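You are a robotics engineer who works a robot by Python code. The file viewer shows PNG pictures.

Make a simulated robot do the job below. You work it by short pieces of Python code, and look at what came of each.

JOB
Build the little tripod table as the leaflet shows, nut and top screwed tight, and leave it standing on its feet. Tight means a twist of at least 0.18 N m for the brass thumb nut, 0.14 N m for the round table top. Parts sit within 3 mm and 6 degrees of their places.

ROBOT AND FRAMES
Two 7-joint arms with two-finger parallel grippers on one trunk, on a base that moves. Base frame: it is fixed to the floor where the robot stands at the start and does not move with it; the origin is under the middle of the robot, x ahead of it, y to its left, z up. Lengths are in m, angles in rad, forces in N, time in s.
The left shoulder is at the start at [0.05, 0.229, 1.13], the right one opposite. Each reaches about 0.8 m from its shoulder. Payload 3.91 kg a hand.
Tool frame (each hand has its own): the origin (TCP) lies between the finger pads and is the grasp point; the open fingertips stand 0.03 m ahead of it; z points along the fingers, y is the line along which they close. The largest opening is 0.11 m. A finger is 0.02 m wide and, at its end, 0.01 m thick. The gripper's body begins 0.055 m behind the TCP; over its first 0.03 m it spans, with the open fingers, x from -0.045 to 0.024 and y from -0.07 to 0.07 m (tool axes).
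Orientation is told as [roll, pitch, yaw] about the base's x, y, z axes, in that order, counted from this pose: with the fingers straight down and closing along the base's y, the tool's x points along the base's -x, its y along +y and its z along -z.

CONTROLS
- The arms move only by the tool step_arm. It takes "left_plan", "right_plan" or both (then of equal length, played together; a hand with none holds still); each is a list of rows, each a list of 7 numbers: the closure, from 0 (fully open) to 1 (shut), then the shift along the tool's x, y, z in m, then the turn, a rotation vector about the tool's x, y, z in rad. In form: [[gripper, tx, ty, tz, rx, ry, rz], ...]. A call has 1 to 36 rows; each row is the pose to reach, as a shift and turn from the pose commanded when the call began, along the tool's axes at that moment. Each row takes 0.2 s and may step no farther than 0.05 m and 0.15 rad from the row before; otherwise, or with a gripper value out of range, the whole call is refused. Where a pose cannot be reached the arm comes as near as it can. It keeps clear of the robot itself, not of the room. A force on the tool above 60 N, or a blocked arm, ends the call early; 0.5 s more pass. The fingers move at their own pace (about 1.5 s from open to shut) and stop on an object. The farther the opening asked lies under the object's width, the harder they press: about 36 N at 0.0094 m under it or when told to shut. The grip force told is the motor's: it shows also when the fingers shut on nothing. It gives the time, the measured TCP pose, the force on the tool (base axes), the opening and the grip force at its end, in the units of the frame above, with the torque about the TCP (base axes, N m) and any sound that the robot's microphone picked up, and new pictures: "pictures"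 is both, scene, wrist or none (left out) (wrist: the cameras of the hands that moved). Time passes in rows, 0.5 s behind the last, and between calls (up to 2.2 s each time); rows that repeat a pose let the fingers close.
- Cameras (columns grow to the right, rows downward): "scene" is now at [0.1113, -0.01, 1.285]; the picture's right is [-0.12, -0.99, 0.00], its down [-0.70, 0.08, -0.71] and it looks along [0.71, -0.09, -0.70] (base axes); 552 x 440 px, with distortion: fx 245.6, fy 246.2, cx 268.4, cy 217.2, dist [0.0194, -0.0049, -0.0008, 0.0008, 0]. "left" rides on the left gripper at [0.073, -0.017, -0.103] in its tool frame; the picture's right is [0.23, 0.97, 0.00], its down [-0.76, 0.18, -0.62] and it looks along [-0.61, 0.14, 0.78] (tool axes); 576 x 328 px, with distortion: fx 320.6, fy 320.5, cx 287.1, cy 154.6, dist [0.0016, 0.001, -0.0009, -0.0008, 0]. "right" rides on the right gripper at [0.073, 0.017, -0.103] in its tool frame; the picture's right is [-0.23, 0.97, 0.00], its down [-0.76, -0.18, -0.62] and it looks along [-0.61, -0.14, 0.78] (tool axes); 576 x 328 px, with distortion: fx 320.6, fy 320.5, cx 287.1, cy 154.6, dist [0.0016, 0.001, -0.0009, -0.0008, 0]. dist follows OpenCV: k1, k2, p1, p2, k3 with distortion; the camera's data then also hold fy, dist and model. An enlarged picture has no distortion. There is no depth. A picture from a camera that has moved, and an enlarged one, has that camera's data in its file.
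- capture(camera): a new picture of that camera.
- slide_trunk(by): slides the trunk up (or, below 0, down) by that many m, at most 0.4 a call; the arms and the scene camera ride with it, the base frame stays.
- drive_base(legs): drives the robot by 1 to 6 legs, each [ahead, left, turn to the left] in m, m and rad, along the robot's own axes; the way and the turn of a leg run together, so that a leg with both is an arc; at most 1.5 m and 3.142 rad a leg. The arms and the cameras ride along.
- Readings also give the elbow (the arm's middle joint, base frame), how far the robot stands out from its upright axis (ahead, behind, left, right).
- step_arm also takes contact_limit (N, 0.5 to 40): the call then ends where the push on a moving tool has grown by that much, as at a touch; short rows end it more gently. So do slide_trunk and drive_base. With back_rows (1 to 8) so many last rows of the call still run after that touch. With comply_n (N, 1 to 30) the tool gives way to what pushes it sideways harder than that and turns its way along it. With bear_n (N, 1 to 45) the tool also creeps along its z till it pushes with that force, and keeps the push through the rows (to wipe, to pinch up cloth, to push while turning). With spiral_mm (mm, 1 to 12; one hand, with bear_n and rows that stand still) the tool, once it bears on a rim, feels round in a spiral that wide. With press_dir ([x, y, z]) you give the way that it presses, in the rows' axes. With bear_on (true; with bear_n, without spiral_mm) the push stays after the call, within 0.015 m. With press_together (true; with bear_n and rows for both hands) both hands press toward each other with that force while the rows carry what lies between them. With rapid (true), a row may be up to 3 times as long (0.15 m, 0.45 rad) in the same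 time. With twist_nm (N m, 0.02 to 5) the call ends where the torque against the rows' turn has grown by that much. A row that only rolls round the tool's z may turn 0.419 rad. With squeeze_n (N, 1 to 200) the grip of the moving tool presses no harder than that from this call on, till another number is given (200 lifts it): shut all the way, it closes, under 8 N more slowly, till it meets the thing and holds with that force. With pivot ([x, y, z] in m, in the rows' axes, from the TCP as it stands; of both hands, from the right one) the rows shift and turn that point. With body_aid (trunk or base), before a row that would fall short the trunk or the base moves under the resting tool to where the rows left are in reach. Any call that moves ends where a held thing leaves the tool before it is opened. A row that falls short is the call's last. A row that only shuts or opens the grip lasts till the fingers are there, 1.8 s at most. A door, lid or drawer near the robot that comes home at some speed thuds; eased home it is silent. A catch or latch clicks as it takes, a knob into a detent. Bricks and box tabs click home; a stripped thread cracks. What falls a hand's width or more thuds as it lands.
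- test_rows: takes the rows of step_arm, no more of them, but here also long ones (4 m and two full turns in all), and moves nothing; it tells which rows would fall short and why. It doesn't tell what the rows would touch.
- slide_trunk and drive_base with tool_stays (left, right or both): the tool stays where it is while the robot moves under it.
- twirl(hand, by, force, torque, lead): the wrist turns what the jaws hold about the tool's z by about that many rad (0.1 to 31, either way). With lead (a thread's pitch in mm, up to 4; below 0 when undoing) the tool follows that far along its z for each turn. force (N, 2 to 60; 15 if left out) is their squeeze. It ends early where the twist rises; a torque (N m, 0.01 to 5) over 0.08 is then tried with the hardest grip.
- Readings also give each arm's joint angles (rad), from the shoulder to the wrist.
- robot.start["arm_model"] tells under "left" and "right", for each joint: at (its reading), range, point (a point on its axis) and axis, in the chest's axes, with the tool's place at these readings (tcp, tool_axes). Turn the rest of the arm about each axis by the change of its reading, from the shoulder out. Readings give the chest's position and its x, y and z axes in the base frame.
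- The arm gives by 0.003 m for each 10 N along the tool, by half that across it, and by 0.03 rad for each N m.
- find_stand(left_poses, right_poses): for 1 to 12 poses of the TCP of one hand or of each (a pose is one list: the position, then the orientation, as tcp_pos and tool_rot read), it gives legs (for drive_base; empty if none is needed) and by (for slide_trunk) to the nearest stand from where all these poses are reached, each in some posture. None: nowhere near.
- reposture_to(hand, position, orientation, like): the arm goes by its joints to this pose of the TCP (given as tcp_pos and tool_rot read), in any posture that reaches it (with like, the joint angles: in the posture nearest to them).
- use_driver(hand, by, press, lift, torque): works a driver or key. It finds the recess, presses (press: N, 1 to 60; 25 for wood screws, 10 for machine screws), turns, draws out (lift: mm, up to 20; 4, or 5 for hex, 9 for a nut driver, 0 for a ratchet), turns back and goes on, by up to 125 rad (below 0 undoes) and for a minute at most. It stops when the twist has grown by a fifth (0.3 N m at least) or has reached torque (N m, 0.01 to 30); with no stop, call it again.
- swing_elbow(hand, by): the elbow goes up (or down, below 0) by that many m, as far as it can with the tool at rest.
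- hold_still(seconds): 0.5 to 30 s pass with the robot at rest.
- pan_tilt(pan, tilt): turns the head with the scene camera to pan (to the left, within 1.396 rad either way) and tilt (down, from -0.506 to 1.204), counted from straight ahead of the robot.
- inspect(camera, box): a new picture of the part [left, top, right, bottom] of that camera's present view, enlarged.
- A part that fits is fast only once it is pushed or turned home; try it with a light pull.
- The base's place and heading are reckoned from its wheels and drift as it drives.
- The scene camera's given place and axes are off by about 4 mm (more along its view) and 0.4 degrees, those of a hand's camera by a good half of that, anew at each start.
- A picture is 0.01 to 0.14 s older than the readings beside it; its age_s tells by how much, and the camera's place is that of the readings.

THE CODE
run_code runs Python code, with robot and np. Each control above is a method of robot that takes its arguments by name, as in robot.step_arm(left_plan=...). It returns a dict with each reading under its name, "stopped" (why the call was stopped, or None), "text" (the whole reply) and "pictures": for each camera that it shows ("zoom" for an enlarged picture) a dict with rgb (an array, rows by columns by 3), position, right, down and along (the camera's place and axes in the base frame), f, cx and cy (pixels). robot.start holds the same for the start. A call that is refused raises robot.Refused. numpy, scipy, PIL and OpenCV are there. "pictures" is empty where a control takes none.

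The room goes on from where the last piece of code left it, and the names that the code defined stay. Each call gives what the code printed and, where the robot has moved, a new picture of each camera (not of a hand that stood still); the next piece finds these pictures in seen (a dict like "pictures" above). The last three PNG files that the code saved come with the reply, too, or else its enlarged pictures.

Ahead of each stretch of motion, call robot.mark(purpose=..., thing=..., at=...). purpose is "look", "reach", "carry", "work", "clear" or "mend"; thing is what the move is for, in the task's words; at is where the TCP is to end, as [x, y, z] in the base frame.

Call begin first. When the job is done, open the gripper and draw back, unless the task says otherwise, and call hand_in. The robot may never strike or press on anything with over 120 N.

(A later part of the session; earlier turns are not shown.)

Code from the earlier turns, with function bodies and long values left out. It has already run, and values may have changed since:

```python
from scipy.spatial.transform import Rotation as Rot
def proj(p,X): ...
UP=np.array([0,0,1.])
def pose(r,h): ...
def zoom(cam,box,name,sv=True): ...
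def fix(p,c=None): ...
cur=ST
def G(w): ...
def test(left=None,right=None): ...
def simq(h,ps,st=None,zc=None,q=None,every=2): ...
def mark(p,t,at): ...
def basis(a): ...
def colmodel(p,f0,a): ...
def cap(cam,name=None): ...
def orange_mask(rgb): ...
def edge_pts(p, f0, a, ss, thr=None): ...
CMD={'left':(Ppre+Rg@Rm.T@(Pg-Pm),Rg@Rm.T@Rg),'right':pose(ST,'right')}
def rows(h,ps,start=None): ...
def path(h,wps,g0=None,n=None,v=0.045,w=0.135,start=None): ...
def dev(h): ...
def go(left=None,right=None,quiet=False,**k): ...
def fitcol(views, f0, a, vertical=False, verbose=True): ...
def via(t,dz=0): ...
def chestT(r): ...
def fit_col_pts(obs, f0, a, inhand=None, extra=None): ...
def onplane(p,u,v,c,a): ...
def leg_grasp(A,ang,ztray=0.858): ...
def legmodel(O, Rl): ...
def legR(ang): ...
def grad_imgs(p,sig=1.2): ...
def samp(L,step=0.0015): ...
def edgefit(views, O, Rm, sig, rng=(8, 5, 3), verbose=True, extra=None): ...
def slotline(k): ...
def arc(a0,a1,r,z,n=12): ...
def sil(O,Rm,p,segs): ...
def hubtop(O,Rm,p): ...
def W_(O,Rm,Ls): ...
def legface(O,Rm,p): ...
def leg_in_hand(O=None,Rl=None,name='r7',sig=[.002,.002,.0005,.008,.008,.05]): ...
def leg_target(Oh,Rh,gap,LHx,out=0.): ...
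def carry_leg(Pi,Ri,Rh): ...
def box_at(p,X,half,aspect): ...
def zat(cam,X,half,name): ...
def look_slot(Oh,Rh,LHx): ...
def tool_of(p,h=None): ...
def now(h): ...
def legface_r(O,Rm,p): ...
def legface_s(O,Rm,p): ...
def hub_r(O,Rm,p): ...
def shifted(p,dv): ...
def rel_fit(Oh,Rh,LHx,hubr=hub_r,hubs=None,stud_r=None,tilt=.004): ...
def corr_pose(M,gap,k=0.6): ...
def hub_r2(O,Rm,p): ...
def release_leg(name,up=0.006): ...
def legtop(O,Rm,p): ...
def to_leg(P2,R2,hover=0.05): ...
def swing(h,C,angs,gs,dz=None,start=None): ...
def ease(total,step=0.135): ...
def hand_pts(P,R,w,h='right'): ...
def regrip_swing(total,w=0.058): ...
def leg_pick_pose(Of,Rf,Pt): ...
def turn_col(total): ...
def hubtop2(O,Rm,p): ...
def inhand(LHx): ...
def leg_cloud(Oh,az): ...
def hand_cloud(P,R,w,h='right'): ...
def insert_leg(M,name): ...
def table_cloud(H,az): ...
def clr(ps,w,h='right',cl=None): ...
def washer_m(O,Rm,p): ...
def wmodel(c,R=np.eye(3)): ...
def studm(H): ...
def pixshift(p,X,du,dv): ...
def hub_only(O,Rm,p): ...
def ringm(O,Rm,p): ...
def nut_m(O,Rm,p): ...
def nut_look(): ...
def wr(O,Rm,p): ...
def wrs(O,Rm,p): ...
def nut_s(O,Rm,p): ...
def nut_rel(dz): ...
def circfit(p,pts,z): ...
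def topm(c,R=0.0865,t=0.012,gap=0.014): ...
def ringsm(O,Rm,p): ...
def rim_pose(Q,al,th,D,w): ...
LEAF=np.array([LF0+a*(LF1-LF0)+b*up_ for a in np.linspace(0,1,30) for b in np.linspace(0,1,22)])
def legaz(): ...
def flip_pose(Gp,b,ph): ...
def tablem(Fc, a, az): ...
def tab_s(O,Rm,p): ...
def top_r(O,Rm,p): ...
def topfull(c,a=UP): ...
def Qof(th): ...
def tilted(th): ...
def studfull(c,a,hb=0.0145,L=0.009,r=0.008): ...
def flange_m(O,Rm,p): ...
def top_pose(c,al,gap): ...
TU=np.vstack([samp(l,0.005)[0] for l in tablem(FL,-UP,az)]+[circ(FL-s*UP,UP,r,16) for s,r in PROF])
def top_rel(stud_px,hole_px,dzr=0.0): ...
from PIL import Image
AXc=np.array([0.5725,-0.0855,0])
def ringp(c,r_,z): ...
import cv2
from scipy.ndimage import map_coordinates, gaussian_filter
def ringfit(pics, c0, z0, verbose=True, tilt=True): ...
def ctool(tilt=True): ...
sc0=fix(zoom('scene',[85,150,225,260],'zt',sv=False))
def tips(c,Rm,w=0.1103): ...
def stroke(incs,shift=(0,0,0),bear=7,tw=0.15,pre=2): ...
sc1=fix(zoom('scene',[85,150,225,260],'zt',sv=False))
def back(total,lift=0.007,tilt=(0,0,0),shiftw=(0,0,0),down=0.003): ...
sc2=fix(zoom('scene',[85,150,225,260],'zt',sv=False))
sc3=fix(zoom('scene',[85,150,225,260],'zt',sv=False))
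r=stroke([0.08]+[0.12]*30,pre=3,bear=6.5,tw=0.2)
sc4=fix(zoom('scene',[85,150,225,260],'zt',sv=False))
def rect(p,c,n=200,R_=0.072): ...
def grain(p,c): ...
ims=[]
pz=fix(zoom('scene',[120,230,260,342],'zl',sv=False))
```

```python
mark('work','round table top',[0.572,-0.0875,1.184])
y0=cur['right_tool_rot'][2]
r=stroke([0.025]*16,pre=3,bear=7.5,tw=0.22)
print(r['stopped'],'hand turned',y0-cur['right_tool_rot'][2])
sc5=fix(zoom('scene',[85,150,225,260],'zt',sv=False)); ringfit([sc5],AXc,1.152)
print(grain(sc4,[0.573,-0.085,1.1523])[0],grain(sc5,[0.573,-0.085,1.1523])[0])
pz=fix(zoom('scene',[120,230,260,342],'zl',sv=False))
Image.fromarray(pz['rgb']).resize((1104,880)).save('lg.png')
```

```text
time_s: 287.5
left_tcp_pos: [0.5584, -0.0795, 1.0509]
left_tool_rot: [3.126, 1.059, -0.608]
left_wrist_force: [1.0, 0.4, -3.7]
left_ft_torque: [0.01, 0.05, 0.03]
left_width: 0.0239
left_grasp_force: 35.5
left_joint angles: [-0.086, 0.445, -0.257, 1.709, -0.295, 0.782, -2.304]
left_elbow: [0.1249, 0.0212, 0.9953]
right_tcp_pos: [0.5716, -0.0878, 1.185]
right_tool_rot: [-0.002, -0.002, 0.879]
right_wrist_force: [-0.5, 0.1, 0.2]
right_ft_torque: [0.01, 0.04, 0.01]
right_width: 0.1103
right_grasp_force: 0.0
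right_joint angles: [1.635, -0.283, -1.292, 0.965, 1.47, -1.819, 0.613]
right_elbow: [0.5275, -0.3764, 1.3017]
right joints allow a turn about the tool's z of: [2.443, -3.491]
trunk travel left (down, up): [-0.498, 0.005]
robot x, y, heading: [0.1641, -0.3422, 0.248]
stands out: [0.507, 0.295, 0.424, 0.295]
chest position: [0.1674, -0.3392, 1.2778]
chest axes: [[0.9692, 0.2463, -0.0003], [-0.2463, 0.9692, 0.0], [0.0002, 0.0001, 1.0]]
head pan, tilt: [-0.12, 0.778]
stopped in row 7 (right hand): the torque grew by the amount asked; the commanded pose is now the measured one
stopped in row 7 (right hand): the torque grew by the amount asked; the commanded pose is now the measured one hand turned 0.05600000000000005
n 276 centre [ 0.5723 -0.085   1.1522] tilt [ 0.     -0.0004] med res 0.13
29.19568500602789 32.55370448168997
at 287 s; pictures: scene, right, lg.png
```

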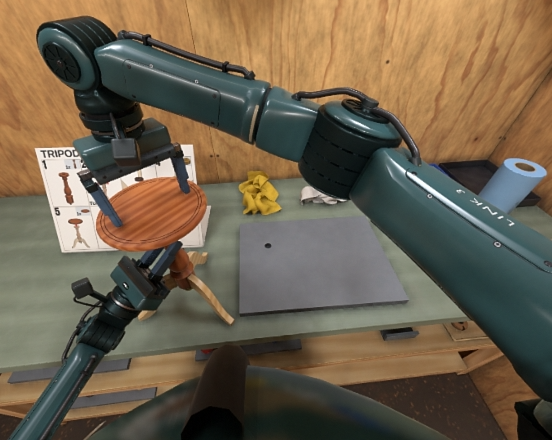

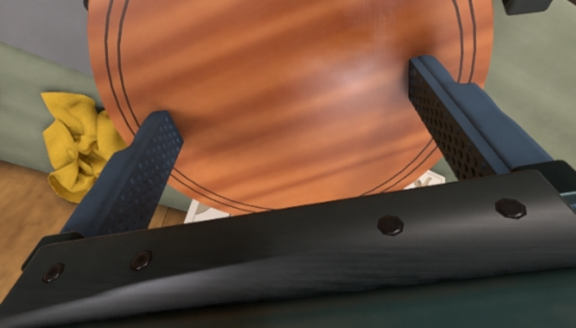

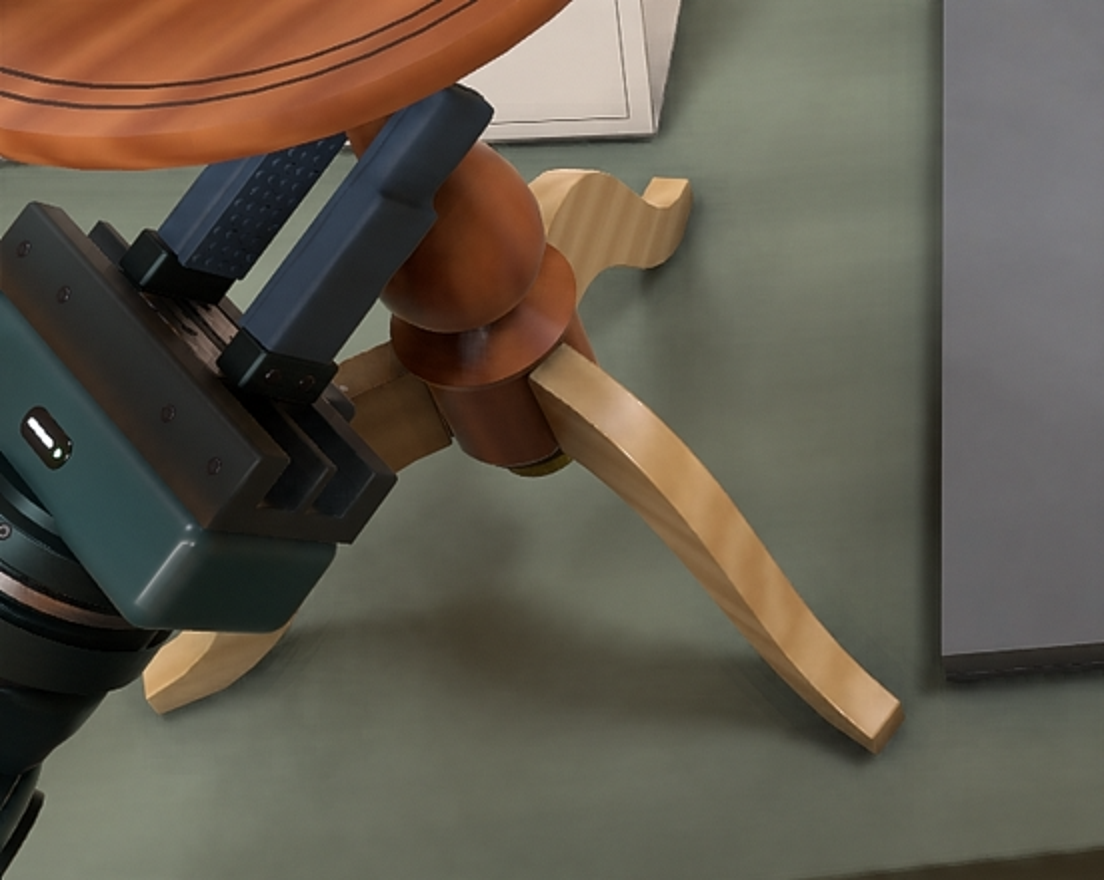

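```python
from scipy.spatial import cKDTree
PL,RL=CMD['left']; print(PL, np.round(pose(cur,'left')[0],4))
out=-RL[:,2].copy(); out[2]=0; out/=np.linalg.norm(out)
TUa=np.array(TU); print(TUa.shape, TUa.min(0), TUa.max(0))
low=TUa[TUa[:,2]<1.0]; tr=cKDTree(low); trl=cKDTree(np.array(LEAF)); tra=cKDTree(TUa)
for s,w in [(0,0.024),(0,0.06),(0.02,0.06),(0.05,0.06),(0.09,0.06),(0.14,0.06)]:
    hc=hand_cloud(PL+out*s+UP*s*0.05,RL,w,'left')
    print(s,w,'legs',round(tr.query(hc)[0].min(),4),'all',round(tra.query(hc)[0].min(),4),'leaflet',round(trl.query(hc)[0].min(),3),'zmin',round(hc[:,2].min(),3))
PR,RR=CMD['right']
gl=G(0.06)
ss=[0,0.008,0.025,0.05,0.08,0.11,0.135,0.15]
psL=[(PL+out*s+UP*s*0.05,RL,gl) for s in ss]
Rpts=[(0,0,0.012),(0,-0.002,0.028),(-0.003,-0.018,0.045),(-0.01,-0.048,0.056),(-0.02,-0.085,0.06),(-0.03,-0.122,0.06),(-0.037,-0.15,0.06),(-0.04,-0.165,0.06)]
psR=[(PR+np.array(p_),RR,0.0) for p_ in Rpts]
simq('left',psL); simq('right',psR)
test(left=psL,right=psR)
```

```text
[ 0.5596 -0.0784  1.0492] [ 0.5584 -0.0795  1.0509]
(765, 3) [ 0.4879 -0.209   0.8389] [0.6934 0.0174 1.1288]
0 0.024 legs 0.0213 all 0.0026 leaflet 0.207 zmin 0.89
0 0.06 legs 0.0213 all 0.0117 leaflet 0.207 zmin 0.89
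0.02 0.06 legs 0.0319 all 0.0192 leaflet 0.22 zmin 0.891
0.05 0.06 legs 0.0501 all 0.0338 leaflet 0.24 zmin 0.893
0.09 0.06 legs 0.0813 all 0.0665 leaflet 0.267 zmin 0.895
0.14 0.06 legs 0.1249 all 0.1082 leaflet 0.301 zmin 0.897
0 [-0.09  0.44 -0.26  1.71 -0.29  0.78 -2.31] err 0.0000 margin 0.69 [ 0.04  0.36 -0.28]
2 [-0.15  0.48 -0.21  1.75 -0.27  0.81 -2.3 ] err 0.0000 margin 0.70 [ 0.03  0.37 -0.28]
4 [-0.31  0.55 -0.09  1.82 -0.22  0.88 -2.29] err 0.0000 margin 0.69 [-0.01  0.39 -0.26]
6 [-0.47  0.61  0.04  1.86 -0.17  0.99 -2.28] err 0.0000 margin 0.66 [-0.05  0.41 -0.24]
7 [-0.51  0.62  0.07  1.86 -0.15  1.02 -2.28] err 0.0000 margin 0.64 [-0.06  0.41 -0.23]
0 [ 1.66 -0.29 -1.28  0.96  1.48 -1.84  0.61] err 0.0000 margin 0.12 [ 0.34 -0.12  0.03]
2 [ 1.7  -0.24 -1.23  1.02  1.52 -1.9   0.64] err 0.0000 margin 0.11 [ 0.34 -0.14  0.05]
4 [ 1.67 -0.02 -1.17  1.39  1.6  -1.98  0.81] err 0.0000 margin 0.03 [ 0.36 -0.2   0.04]
6 [ 1.63  0.17 -1.13  1.69  1.69 -2.01  0.93] err 0.0000 margin 0.00 [ 0.36 -0.26  0.03]
7 [ 1.63  0.21 -1.13  1.74  1.72 -2.01  0.95] err 0.0000 margin 0.00 [ 0.36 -0.28  0.03]
8 rows: every row is in reach
at 287 s; pictures: scene
```

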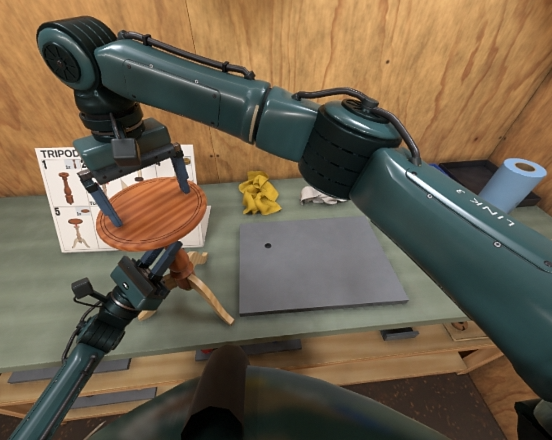

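```python
tl=[0,0,0.03,0.09,0.17,0.25,0.31,0.35]
psR=[(PR+np.array(p_),Rot.from_rotvec([t_,0,0]).as_matrix()@RR,0.0) for p_,t_ in zip(Rpts,tl)]
psL=[(PL,RL,1.0)]+[(PL,RL,gl)]*6
gs=[gl,gl,0.35,0.25,0.12,0,0]
psL+=[(PL+out*s+UP*s*0.05,RL,g_) for s,g_ in zip(ss[1:],gs)]
psR+=[psR[-1]]*(len(psL)-len(psR))
simq('right',psR[:8]); test(left=psL,right=psR)
mark('clear','tripod table',psL[-1][0])
r=go(left=psL,right=psR)
print(r['text'])
```

```text
0 [ 1.66 -0.29 -1.28  0.96  1.48 -1.84  0.61] err 0.0000 margin 0.12 [ 0.34 -0.12  0.03]
2 [ 1.69 -0.22 -1.22  1.06  1.52 -1.88  0.66] err 0.0000 margin 0.13 [ 0.35 -0.14  0.04]
4 [ 1.61  0.06 -1.12  1.52  1.57 -1.86  0.84] err 0.0000 margin 0.15 [ 0.36 -0.23  0.02]
6 [ 1.51  0.3  -1.01  1.88  1.6  -1.81  0.93] err 0.0000 margin 0.20 [ 0.35 -0.31 -0.01]
7 [ 1.48  0.36 -0.98  1.95  1.61 -1.79  0.93] err 0.0000 margin 0.22 [ 0.35 -0.32 -0.01]
14 rows: every row is in reach
t 290.7 stopped: None
left [0.4333 0.0061 1.0552] [ 3.118  1.056 -0.616] F [0.5, 0.0, -0.4] T [-0.02, -0.01, -0.01] w 0.1103 g 0.0 
   q [-0.511, 0.632, 0.07, 1.854, -0.14, 1.028, -2.279] el [0.0145, 0.0456, 1.0505]
right [ 0.5323 -0.2513  1.2438] [ 0.229 -0.268  0.84 ] F [-0.6, -0.3, 0.5] T [-0.02, -0.03, 0.01] w 0.1103 g 0.1 
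   q [1.644, 0.44, -1.164, 1.941, 1.721, -1.611, 0.918] el [0.5774, -0.5936, 1.3061]
left joints allow a turn about the tool's z of: [1.396, -6.109] | right joints allow a turn about the tool's z of: [2.094, -3.84] | trunk travel left (down, up): [-0.498, 0.005] | robot x, y, heading: [0.1641, -0.3422, 0.248] | stands out: [0.426, 0.295, 0.477, 0.409] | chest position: [0.1672, -0.3393, 1.2782]
dev left [-0.9299  2.145  -1.5   ] [-0.0014 -0.0003 -0.0083]
dev right [ 0.7  1.5 -1.2] [ 0.0005  0.0023 -0.0071]
time_s: 290.7
left_tcp_pos: [0.4333, 0.0061, 1.0552]
left_tool_rot: [3.118, 1.056, -0.616]
left_wrist_force: [0.5, 0.0, -0.4]
left_ft_torque: [-0.02, -0.01, -0.01]
left_width: 0.1103
left_grasp_force: 0.0
left_joint angles: [-0.511, 0.632, 0.07, 1.854, -0.14, 1.028, -2.279]
left_elbow: [0.0145, 0.0456, 1.0505]
right_tcp_pos: [0.5323, -0.2513, 1.2438]
right_tool_rot: [0.229, -0.268, 0.84]
right_wrist_force: [-0.6, -0.3, 0.5]
right_ft_torque: [-0.02, -0.03, 0.01]
right_width: 0.1103
right_grasp_force: 0.1
right_joint angles: [1.644, 0.44, -1.164, 1.941, 1.721, -1.611, 0.918]
right_elbow: [0.5774, -0.5936, 1.3061]
left joints allow a turn about the tool's z of: [1.396, -6.109]
right joints allow a turn about the tool's z of: [2.094, -3.84]
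trunk travel left (down, up): [-0.498, 0.005]
robot x, y, heading: [0.1641, -0.3422, 0.248]
stands out: [0.426, 0.295, 0.477, 0.409]
chest position: [0.1672, -0.3393, 1.2782]
chest axes: [[0.9692, 0.2463, 0.0], [-0.2463, 0.9692, 0.0], [0.0, 0.0, 1.0]]
head pan, tilt: [-0.12, 0.778]
at 291 s; pictures: scene, right, left
```

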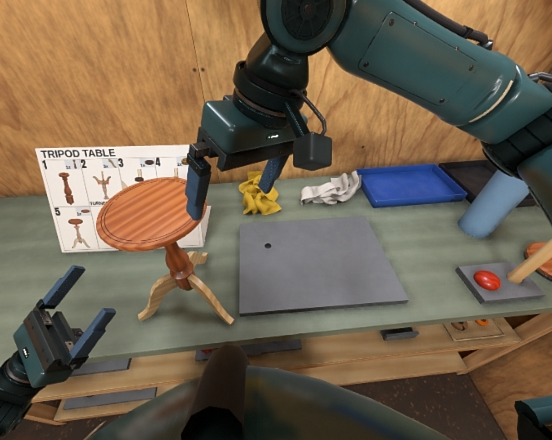

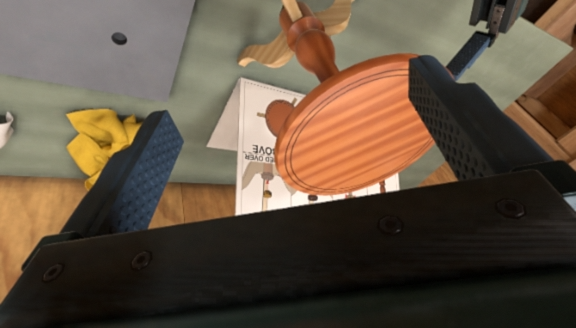

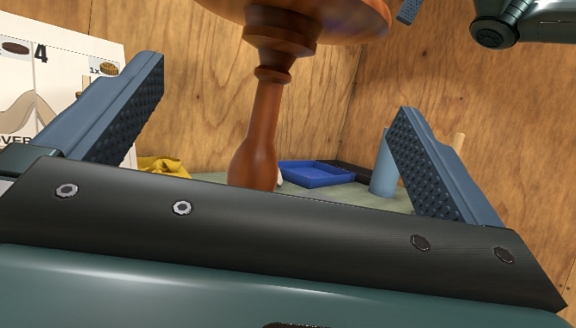

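```python
p1=zoom('left',[215,0,345,74],'a',sv=False); Image.fromarray(p1['rgb']).resize((1152,656),Image.LANCZOS).save('f1.png')
p2=zoom('scene',[130,240,245,332],'b',sv=False); Image.fromarray(p2['rgb']).resize((1104,880),Image.LANCZOS).save('f2.png')
p3=zoom('scene',[20,135,260,335],'c',sv=False); Image.fromarray(p3['rgb']).resize((1104,880),Image.LANCZOS).save('f3.png')
sc6=fix(zoom('scene',[85,150,225,260],'zt',sv=False)); ringfit([sc6],AXc,1.152); print(grain(sc6,[0.573,-0.085,1.1523])[0])
```

```text
n 246 centre [ 0.5724 -0.085   1.1523] tilt [-0.     0.001] med res 0.13
31.525099522953813
at 291 s; pictures: f1.png, f2.png, f3.png
```

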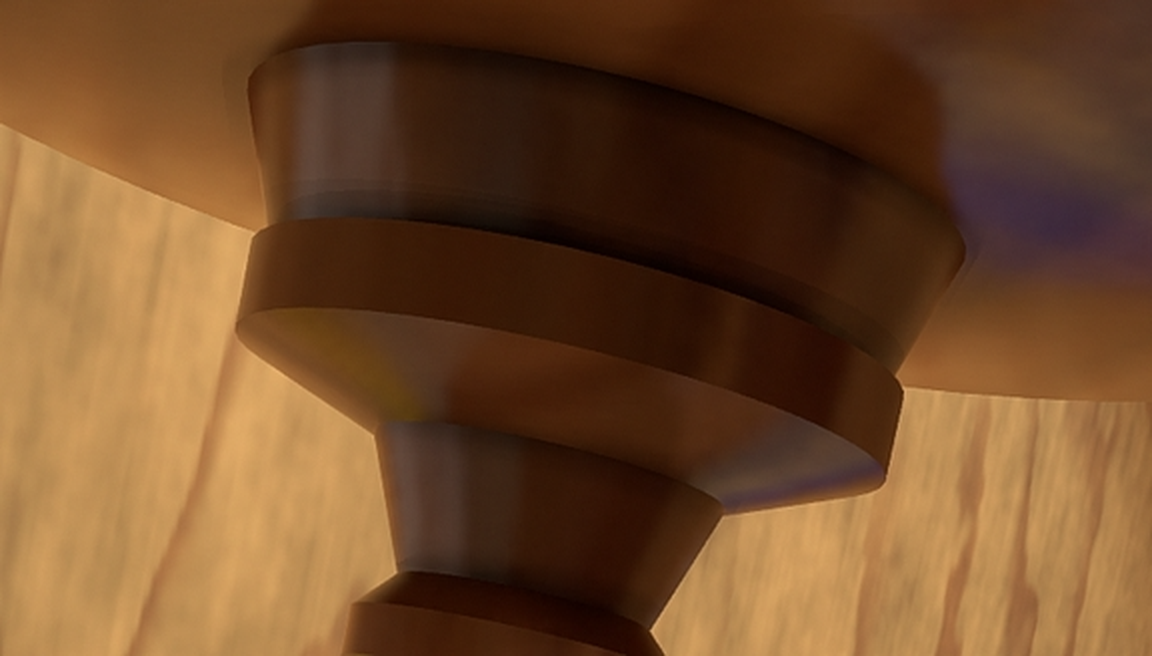

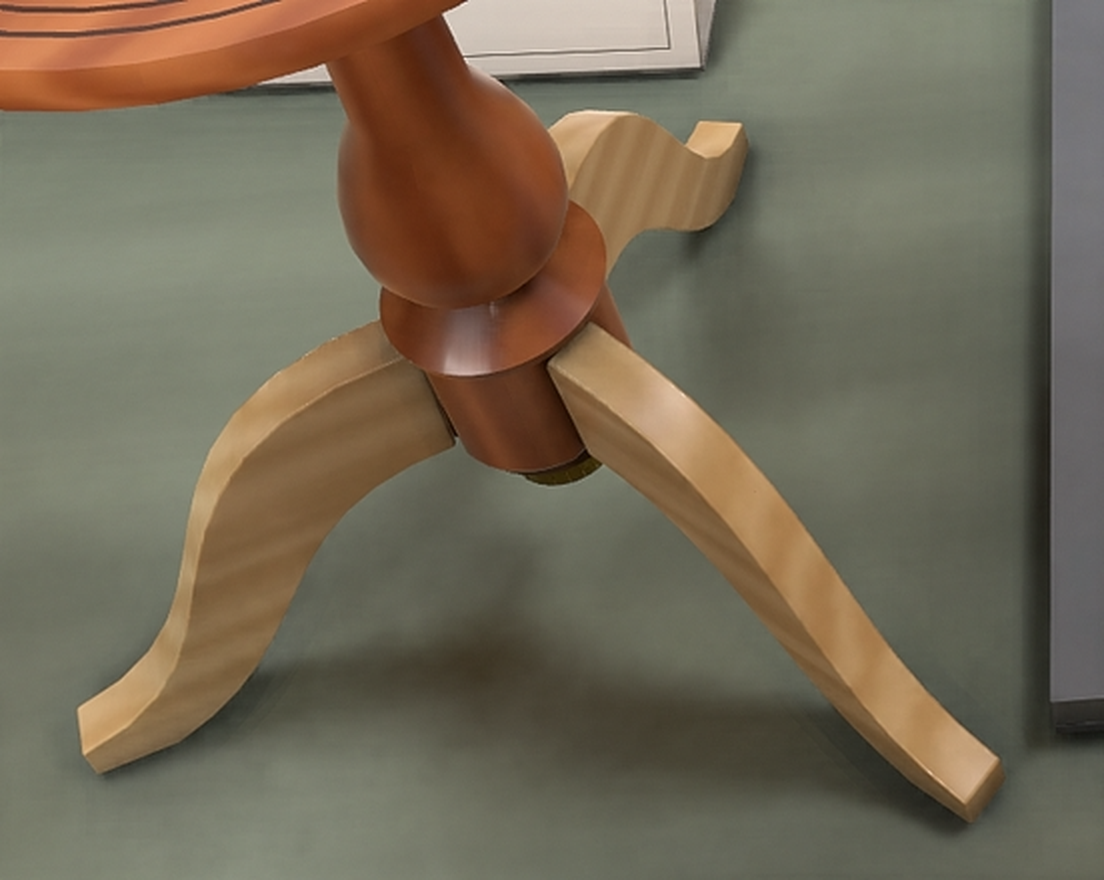

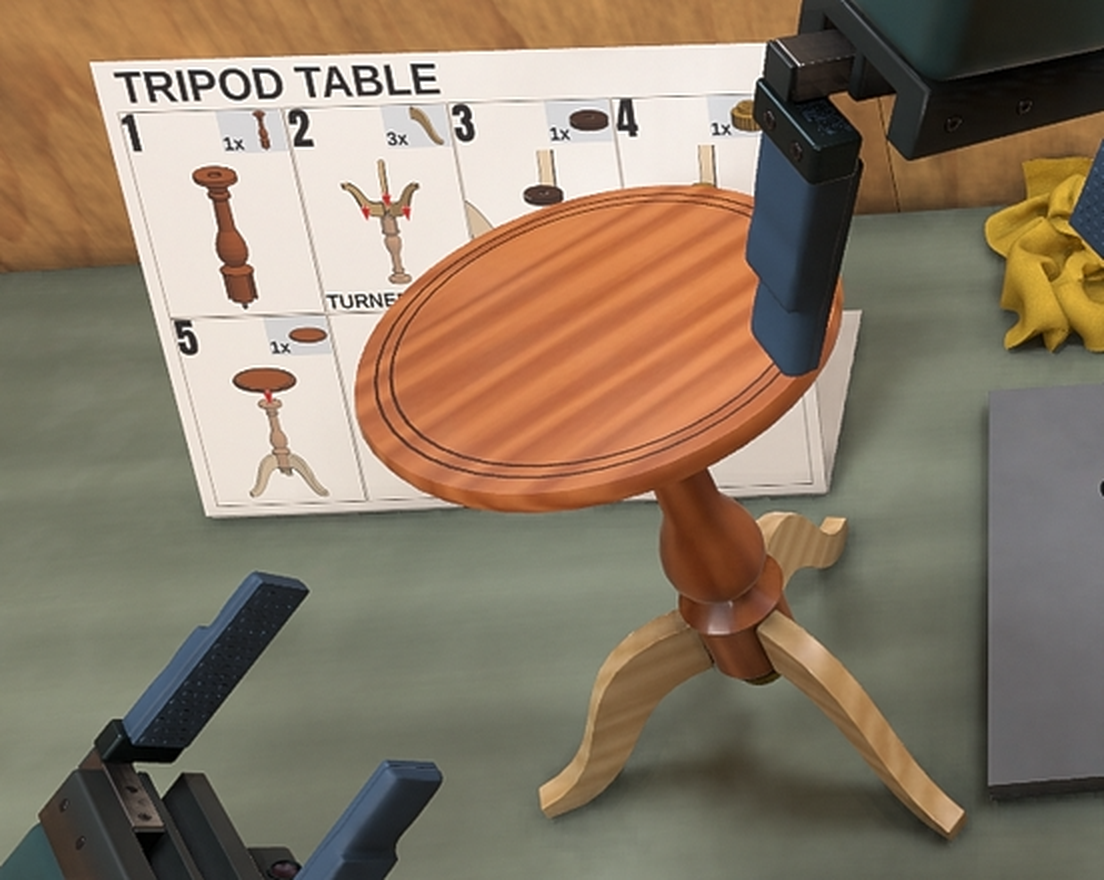

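Request:
hand_in()

```text
Handed in.
```

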